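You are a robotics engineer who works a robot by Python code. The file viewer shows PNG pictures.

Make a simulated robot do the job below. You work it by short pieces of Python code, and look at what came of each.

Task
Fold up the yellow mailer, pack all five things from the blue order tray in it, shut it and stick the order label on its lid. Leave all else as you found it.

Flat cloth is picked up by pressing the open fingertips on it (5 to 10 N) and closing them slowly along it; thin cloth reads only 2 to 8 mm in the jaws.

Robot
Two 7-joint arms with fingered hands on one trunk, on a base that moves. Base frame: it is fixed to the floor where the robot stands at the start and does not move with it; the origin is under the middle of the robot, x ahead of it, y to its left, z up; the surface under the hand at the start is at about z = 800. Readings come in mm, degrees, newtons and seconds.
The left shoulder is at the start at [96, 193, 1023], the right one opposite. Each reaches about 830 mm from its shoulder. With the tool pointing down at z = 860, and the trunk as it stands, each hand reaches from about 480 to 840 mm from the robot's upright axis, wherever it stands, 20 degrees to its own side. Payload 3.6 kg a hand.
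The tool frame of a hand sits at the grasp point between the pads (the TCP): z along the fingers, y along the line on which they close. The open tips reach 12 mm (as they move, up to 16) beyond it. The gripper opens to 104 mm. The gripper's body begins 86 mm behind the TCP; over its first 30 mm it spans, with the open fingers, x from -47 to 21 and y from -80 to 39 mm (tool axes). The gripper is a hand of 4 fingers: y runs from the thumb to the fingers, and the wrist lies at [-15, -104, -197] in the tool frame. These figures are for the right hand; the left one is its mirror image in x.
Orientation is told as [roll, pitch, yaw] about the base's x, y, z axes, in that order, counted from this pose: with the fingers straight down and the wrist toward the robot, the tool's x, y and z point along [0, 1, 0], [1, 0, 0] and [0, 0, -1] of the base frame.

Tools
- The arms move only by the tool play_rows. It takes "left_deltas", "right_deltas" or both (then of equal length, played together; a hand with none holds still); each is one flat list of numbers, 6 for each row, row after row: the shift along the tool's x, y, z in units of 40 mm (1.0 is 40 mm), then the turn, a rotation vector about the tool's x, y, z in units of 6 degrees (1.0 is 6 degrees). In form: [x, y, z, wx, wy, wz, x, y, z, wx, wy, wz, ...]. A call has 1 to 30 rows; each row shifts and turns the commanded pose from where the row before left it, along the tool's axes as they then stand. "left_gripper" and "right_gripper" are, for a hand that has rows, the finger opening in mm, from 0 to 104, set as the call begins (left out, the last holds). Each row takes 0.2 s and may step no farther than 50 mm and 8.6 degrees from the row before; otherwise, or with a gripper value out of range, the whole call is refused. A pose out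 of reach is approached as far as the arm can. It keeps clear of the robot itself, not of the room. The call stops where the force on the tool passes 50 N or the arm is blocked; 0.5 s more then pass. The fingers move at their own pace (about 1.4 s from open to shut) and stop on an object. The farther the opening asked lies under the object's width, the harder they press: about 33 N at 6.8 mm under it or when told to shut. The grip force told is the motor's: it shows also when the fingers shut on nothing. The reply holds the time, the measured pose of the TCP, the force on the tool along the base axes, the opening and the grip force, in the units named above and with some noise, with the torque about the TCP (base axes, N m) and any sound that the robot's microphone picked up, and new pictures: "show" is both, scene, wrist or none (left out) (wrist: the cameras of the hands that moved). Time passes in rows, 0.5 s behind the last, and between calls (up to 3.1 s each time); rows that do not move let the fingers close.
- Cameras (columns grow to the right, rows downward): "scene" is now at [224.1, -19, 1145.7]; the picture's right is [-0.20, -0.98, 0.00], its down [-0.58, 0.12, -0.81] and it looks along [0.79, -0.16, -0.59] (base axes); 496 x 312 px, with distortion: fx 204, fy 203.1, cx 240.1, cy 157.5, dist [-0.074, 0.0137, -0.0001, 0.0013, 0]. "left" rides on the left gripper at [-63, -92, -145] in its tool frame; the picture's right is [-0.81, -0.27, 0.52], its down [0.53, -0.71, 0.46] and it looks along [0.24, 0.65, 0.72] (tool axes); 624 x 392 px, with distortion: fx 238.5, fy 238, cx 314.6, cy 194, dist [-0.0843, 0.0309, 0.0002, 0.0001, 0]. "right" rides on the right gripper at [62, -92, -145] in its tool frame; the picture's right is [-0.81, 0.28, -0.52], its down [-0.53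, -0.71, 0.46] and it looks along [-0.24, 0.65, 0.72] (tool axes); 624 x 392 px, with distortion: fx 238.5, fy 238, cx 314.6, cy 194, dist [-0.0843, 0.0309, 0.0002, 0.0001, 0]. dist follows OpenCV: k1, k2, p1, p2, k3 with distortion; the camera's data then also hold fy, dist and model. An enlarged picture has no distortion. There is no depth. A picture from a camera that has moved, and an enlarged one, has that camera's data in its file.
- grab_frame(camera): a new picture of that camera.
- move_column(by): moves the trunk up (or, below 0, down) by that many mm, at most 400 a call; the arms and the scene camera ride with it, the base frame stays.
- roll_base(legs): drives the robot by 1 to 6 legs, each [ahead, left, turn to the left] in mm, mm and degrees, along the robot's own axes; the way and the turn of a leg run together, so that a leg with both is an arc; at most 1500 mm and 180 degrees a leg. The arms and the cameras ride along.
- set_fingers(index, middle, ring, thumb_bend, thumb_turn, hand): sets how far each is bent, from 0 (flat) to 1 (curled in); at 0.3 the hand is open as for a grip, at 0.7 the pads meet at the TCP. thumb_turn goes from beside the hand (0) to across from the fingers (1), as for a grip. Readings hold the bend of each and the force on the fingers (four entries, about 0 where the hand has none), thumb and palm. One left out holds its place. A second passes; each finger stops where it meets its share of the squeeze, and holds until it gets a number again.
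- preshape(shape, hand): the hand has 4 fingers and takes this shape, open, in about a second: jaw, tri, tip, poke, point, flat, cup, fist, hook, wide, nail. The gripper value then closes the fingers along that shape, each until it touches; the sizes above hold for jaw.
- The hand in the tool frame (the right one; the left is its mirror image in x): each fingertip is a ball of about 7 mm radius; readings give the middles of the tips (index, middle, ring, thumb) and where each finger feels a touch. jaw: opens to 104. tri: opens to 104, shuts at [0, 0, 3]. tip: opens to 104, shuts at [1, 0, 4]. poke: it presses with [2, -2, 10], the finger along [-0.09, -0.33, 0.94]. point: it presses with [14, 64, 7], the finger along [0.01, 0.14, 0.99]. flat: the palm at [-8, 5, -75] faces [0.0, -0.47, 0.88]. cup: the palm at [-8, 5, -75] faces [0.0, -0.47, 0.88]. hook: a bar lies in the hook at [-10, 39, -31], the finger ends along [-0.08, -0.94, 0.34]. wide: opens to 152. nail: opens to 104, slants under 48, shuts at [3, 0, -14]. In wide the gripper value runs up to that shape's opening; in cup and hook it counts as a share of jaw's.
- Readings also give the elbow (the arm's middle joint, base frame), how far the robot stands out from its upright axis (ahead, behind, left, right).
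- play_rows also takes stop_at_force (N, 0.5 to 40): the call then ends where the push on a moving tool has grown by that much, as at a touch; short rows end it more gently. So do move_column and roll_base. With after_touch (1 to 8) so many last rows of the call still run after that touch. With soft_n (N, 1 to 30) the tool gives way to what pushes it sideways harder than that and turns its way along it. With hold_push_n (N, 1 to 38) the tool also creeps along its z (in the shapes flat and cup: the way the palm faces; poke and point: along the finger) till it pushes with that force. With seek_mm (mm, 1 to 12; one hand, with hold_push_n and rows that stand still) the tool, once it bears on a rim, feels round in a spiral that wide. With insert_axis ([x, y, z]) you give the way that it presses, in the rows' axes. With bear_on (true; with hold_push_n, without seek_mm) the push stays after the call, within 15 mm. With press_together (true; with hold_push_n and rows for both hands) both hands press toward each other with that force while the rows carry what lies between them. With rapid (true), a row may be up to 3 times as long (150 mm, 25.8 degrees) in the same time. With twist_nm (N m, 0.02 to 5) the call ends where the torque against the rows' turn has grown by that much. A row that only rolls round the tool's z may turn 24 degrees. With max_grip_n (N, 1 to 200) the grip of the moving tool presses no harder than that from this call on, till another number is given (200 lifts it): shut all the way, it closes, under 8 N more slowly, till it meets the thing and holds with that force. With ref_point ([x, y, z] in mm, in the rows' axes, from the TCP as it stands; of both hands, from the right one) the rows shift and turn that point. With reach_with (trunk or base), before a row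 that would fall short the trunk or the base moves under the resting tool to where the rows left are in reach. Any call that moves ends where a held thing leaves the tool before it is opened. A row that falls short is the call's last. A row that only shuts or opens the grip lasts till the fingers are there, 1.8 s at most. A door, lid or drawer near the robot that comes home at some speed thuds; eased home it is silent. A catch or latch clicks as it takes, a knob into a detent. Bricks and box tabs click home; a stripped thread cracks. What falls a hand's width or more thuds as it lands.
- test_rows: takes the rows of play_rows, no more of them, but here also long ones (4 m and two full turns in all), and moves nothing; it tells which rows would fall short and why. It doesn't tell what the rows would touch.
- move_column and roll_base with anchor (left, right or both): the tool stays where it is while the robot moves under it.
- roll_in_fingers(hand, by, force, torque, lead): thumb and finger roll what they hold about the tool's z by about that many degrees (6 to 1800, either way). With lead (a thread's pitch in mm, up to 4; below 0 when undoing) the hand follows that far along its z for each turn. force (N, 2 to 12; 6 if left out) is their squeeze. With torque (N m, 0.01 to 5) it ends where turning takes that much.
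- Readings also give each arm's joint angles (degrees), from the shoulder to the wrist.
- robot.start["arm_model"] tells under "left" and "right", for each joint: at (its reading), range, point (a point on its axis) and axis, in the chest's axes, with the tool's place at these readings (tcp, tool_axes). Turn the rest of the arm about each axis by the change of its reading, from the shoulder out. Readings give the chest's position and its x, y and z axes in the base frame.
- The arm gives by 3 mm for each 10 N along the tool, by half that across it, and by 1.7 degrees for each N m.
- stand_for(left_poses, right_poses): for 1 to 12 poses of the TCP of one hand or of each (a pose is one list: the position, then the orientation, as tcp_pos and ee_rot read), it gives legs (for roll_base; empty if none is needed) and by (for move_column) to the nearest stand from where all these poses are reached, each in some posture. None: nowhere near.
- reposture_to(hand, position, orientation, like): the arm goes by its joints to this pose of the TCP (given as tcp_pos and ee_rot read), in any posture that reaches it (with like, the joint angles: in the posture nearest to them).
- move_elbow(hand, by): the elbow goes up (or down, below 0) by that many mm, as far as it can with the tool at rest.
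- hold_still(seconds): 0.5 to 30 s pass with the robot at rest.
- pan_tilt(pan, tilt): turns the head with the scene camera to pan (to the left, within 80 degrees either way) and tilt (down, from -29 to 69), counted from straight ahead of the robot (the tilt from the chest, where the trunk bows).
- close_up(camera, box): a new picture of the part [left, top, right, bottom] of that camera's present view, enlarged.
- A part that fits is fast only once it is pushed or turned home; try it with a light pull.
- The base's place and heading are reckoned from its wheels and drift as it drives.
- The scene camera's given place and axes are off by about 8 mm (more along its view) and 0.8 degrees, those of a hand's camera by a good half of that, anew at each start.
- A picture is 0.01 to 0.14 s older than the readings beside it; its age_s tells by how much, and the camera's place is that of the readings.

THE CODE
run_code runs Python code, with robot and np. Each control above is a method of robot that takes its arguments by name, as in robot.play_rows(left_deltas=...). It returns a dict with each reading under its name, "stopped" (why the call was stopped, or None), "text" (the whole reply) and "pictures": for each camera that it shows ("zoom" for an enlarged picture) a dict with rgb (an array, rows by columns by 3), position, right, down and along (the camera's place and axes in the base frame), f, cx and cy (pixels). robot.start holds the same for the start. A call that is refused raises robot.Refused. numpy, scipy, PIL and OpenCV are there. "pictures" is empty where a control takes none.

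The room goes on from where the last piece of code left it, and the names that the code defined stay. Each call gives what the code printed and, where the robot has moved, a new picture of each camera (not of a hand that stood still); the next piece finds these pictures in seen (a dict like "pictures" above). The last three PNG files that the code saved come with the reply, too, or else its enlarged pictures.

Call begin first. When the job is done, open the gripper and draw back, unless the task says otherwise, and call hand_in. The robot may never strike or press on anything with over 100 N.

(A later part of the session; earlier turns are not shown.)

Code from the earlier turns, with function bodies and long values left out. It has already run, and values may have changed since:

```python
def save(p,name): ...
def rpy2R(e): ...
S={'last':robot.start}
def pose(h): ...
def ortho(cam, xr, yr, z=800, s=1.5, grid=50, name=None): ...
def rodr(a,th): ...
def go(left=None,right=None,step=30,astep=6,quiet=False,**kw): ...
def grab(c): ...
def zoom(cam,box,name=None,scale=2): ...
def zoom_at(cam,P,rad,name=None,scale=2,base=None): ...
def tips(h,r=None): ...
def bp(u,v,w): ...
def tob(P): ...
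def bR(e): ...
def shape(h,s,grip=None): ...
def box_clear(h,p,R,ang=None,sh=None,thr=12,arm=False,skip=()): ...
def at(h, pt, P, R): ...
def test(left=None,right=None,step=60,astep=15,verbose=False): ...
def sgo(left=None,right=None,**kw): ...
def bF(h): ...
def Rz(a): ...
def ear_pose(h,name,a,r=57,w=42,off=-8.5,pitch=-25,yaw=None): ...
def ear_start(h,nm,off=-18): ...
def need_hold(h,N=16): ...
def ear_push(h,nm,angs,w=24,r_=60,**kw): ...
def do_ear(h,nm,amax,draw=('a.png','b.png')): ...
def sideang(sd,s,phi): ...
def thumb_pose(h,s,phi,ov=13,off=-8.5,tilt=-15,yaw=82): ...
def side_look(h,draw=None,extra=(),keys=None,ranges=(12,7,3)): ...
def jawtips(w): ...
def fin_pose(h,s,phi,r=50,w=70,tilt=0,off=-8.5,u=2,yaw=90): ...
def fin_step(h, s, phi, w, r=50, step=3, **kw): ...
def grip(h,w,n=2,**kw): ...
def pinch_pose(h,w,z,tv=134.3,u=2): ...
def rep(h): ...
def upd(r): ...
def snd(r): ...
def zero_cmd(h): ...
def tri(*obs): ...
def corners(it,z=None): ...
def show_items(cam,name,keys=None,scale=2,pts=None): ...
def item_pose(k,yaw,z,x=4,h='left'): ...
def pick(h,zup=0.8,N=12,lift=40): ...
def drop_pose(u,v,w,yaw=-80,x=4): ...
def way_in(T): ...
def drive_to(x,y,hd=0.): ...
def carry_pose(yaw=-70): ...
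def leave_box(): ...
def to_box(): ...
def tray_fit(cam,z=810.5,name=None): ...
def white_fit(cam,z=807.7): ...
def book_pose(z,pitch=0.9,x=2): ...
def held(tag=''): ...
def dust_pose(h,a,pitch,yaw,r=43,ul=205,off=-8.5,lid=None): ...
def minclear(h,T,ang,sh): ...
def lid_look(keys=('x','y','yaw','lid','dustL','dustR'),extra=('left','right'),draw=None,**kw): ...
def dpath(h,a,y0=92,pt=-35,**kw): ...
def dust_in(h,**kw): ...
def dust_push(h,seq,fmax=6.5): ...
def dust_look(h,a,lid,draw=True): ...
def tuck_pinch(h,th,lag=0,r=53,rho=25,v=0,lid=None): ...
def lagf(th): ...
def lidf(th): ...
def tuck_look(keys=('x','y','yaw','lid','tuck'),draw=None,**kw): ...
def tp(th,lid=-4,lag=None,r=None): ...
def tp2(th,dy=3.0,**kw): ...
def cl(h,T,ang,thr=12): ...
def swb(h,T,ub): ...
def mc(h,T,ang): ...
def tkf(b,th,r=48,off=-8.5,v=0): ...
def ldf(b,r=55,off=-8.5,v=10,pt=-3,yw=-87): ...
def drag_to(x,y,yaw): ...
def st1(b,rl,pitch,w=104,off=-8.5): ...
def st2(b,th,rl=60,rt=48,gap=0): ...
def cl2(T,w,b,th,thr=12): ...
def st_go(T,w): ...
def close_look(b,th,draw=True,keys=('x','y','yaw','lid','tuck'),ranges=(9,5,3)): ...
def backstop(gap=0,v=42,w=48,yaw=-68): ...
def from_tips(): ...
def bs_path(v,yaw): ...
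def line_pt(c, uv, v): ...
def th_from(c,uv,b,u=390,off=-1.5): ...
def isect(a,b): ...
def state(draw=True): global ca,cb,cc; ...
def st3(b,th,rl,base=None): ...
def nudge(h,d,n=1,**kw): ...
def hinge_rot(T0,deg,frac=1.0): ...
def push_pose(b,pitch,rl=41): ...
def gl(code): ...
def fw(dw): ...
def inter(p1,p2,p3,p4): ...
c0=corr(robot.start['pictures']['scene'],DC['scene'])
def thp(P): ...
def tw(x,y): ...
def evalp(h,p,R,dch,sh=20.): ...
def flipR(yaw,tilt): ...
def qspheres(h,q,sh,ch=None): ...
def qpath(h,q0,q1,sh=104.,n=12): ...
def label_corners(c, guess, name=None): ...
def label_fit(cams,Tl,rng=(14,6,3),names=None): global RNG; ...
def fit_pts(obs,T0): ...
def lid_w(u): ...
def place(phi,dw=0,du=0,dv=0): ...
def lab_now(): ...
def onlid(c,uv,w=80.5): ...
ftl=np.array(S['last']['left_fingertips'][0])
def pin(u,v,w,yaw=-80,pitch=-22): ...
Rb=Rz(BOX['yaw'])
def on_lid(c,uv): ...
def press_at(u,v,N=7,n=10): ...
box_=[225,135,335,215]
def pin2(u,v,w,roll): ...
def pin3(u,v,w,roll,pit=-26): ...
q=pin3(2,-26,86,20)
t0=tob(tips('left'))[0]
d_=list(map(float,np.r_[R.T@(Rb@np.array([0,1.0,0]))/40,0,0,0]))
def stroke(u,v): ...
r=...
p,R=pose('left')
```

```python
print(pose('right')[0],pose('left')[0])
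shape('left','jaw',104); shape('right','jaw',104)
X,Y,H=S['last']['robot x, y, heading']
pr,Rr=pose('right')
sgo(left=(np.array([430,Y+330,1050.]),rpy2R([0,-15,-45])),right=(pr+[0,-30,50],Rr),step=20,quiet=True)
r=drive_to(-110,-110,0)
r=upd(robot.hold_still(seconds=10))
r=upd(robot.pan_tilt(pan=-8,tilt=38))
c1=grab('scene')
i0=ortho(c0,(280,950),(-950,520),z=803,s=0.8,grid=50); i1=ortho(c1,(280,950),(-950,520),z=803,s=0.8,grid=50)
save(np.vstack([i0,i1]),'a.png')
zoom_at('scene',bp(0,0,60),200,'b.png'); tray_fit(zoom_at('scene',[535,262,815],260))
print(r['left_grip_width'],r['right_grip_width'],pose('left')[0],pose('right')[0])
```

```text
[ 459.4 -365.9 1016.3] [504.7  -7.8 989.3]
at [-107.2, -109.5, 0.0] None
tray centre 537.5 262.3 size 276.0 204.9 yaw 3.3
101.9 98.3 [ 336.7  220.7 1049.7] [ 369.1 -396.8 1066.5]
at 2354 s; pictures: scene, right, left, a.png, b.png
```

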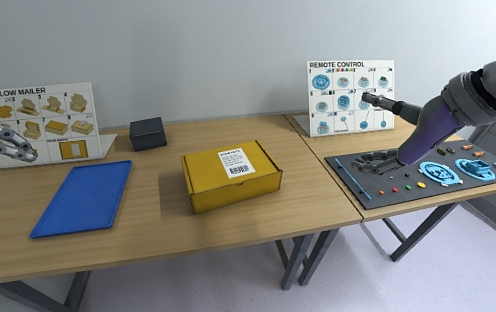

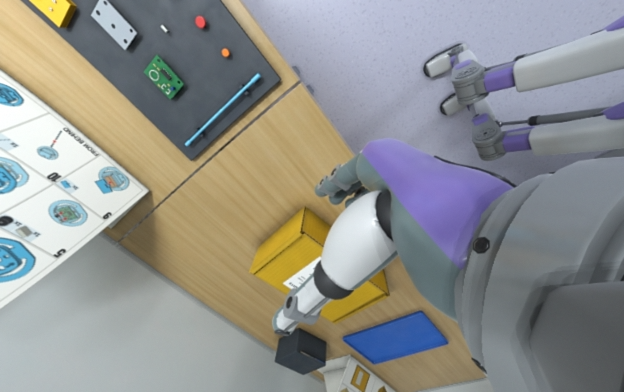

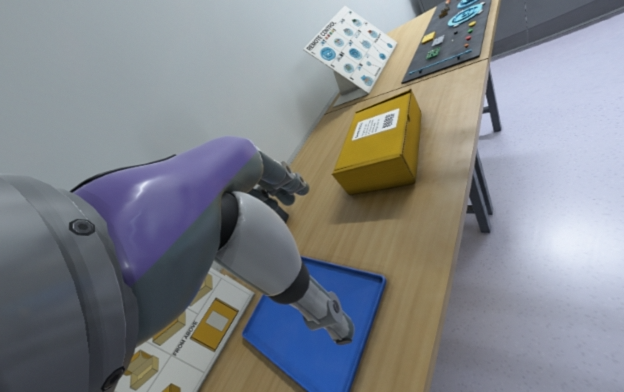

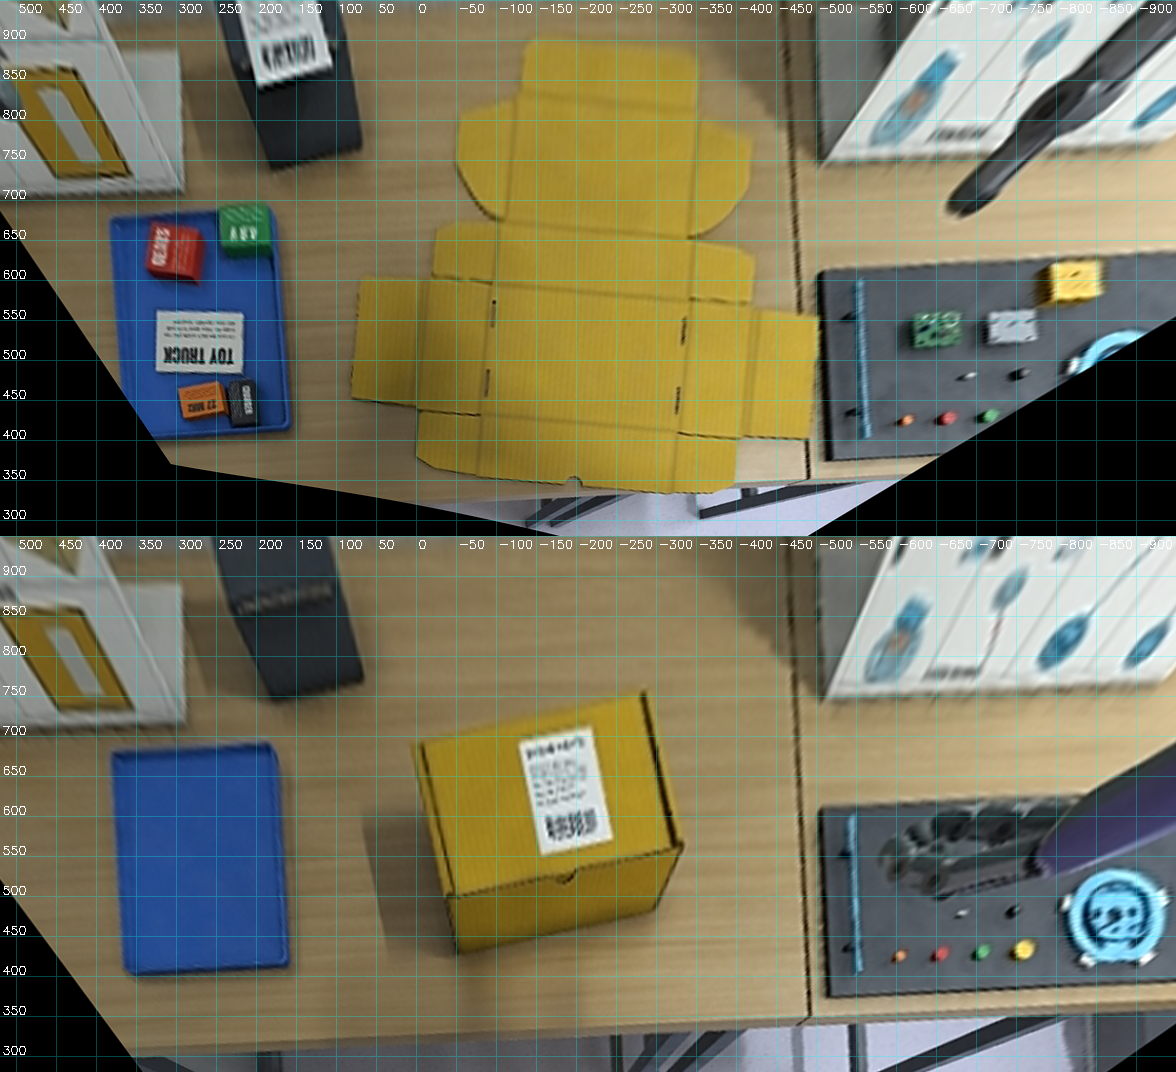

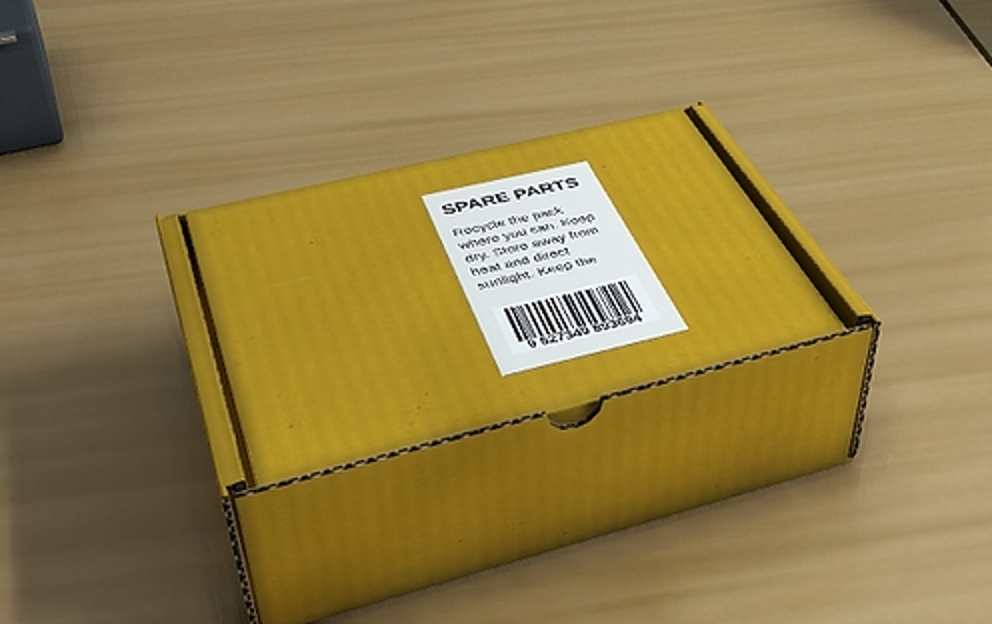

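Request:
hand_in()

```text
Handed in.
```

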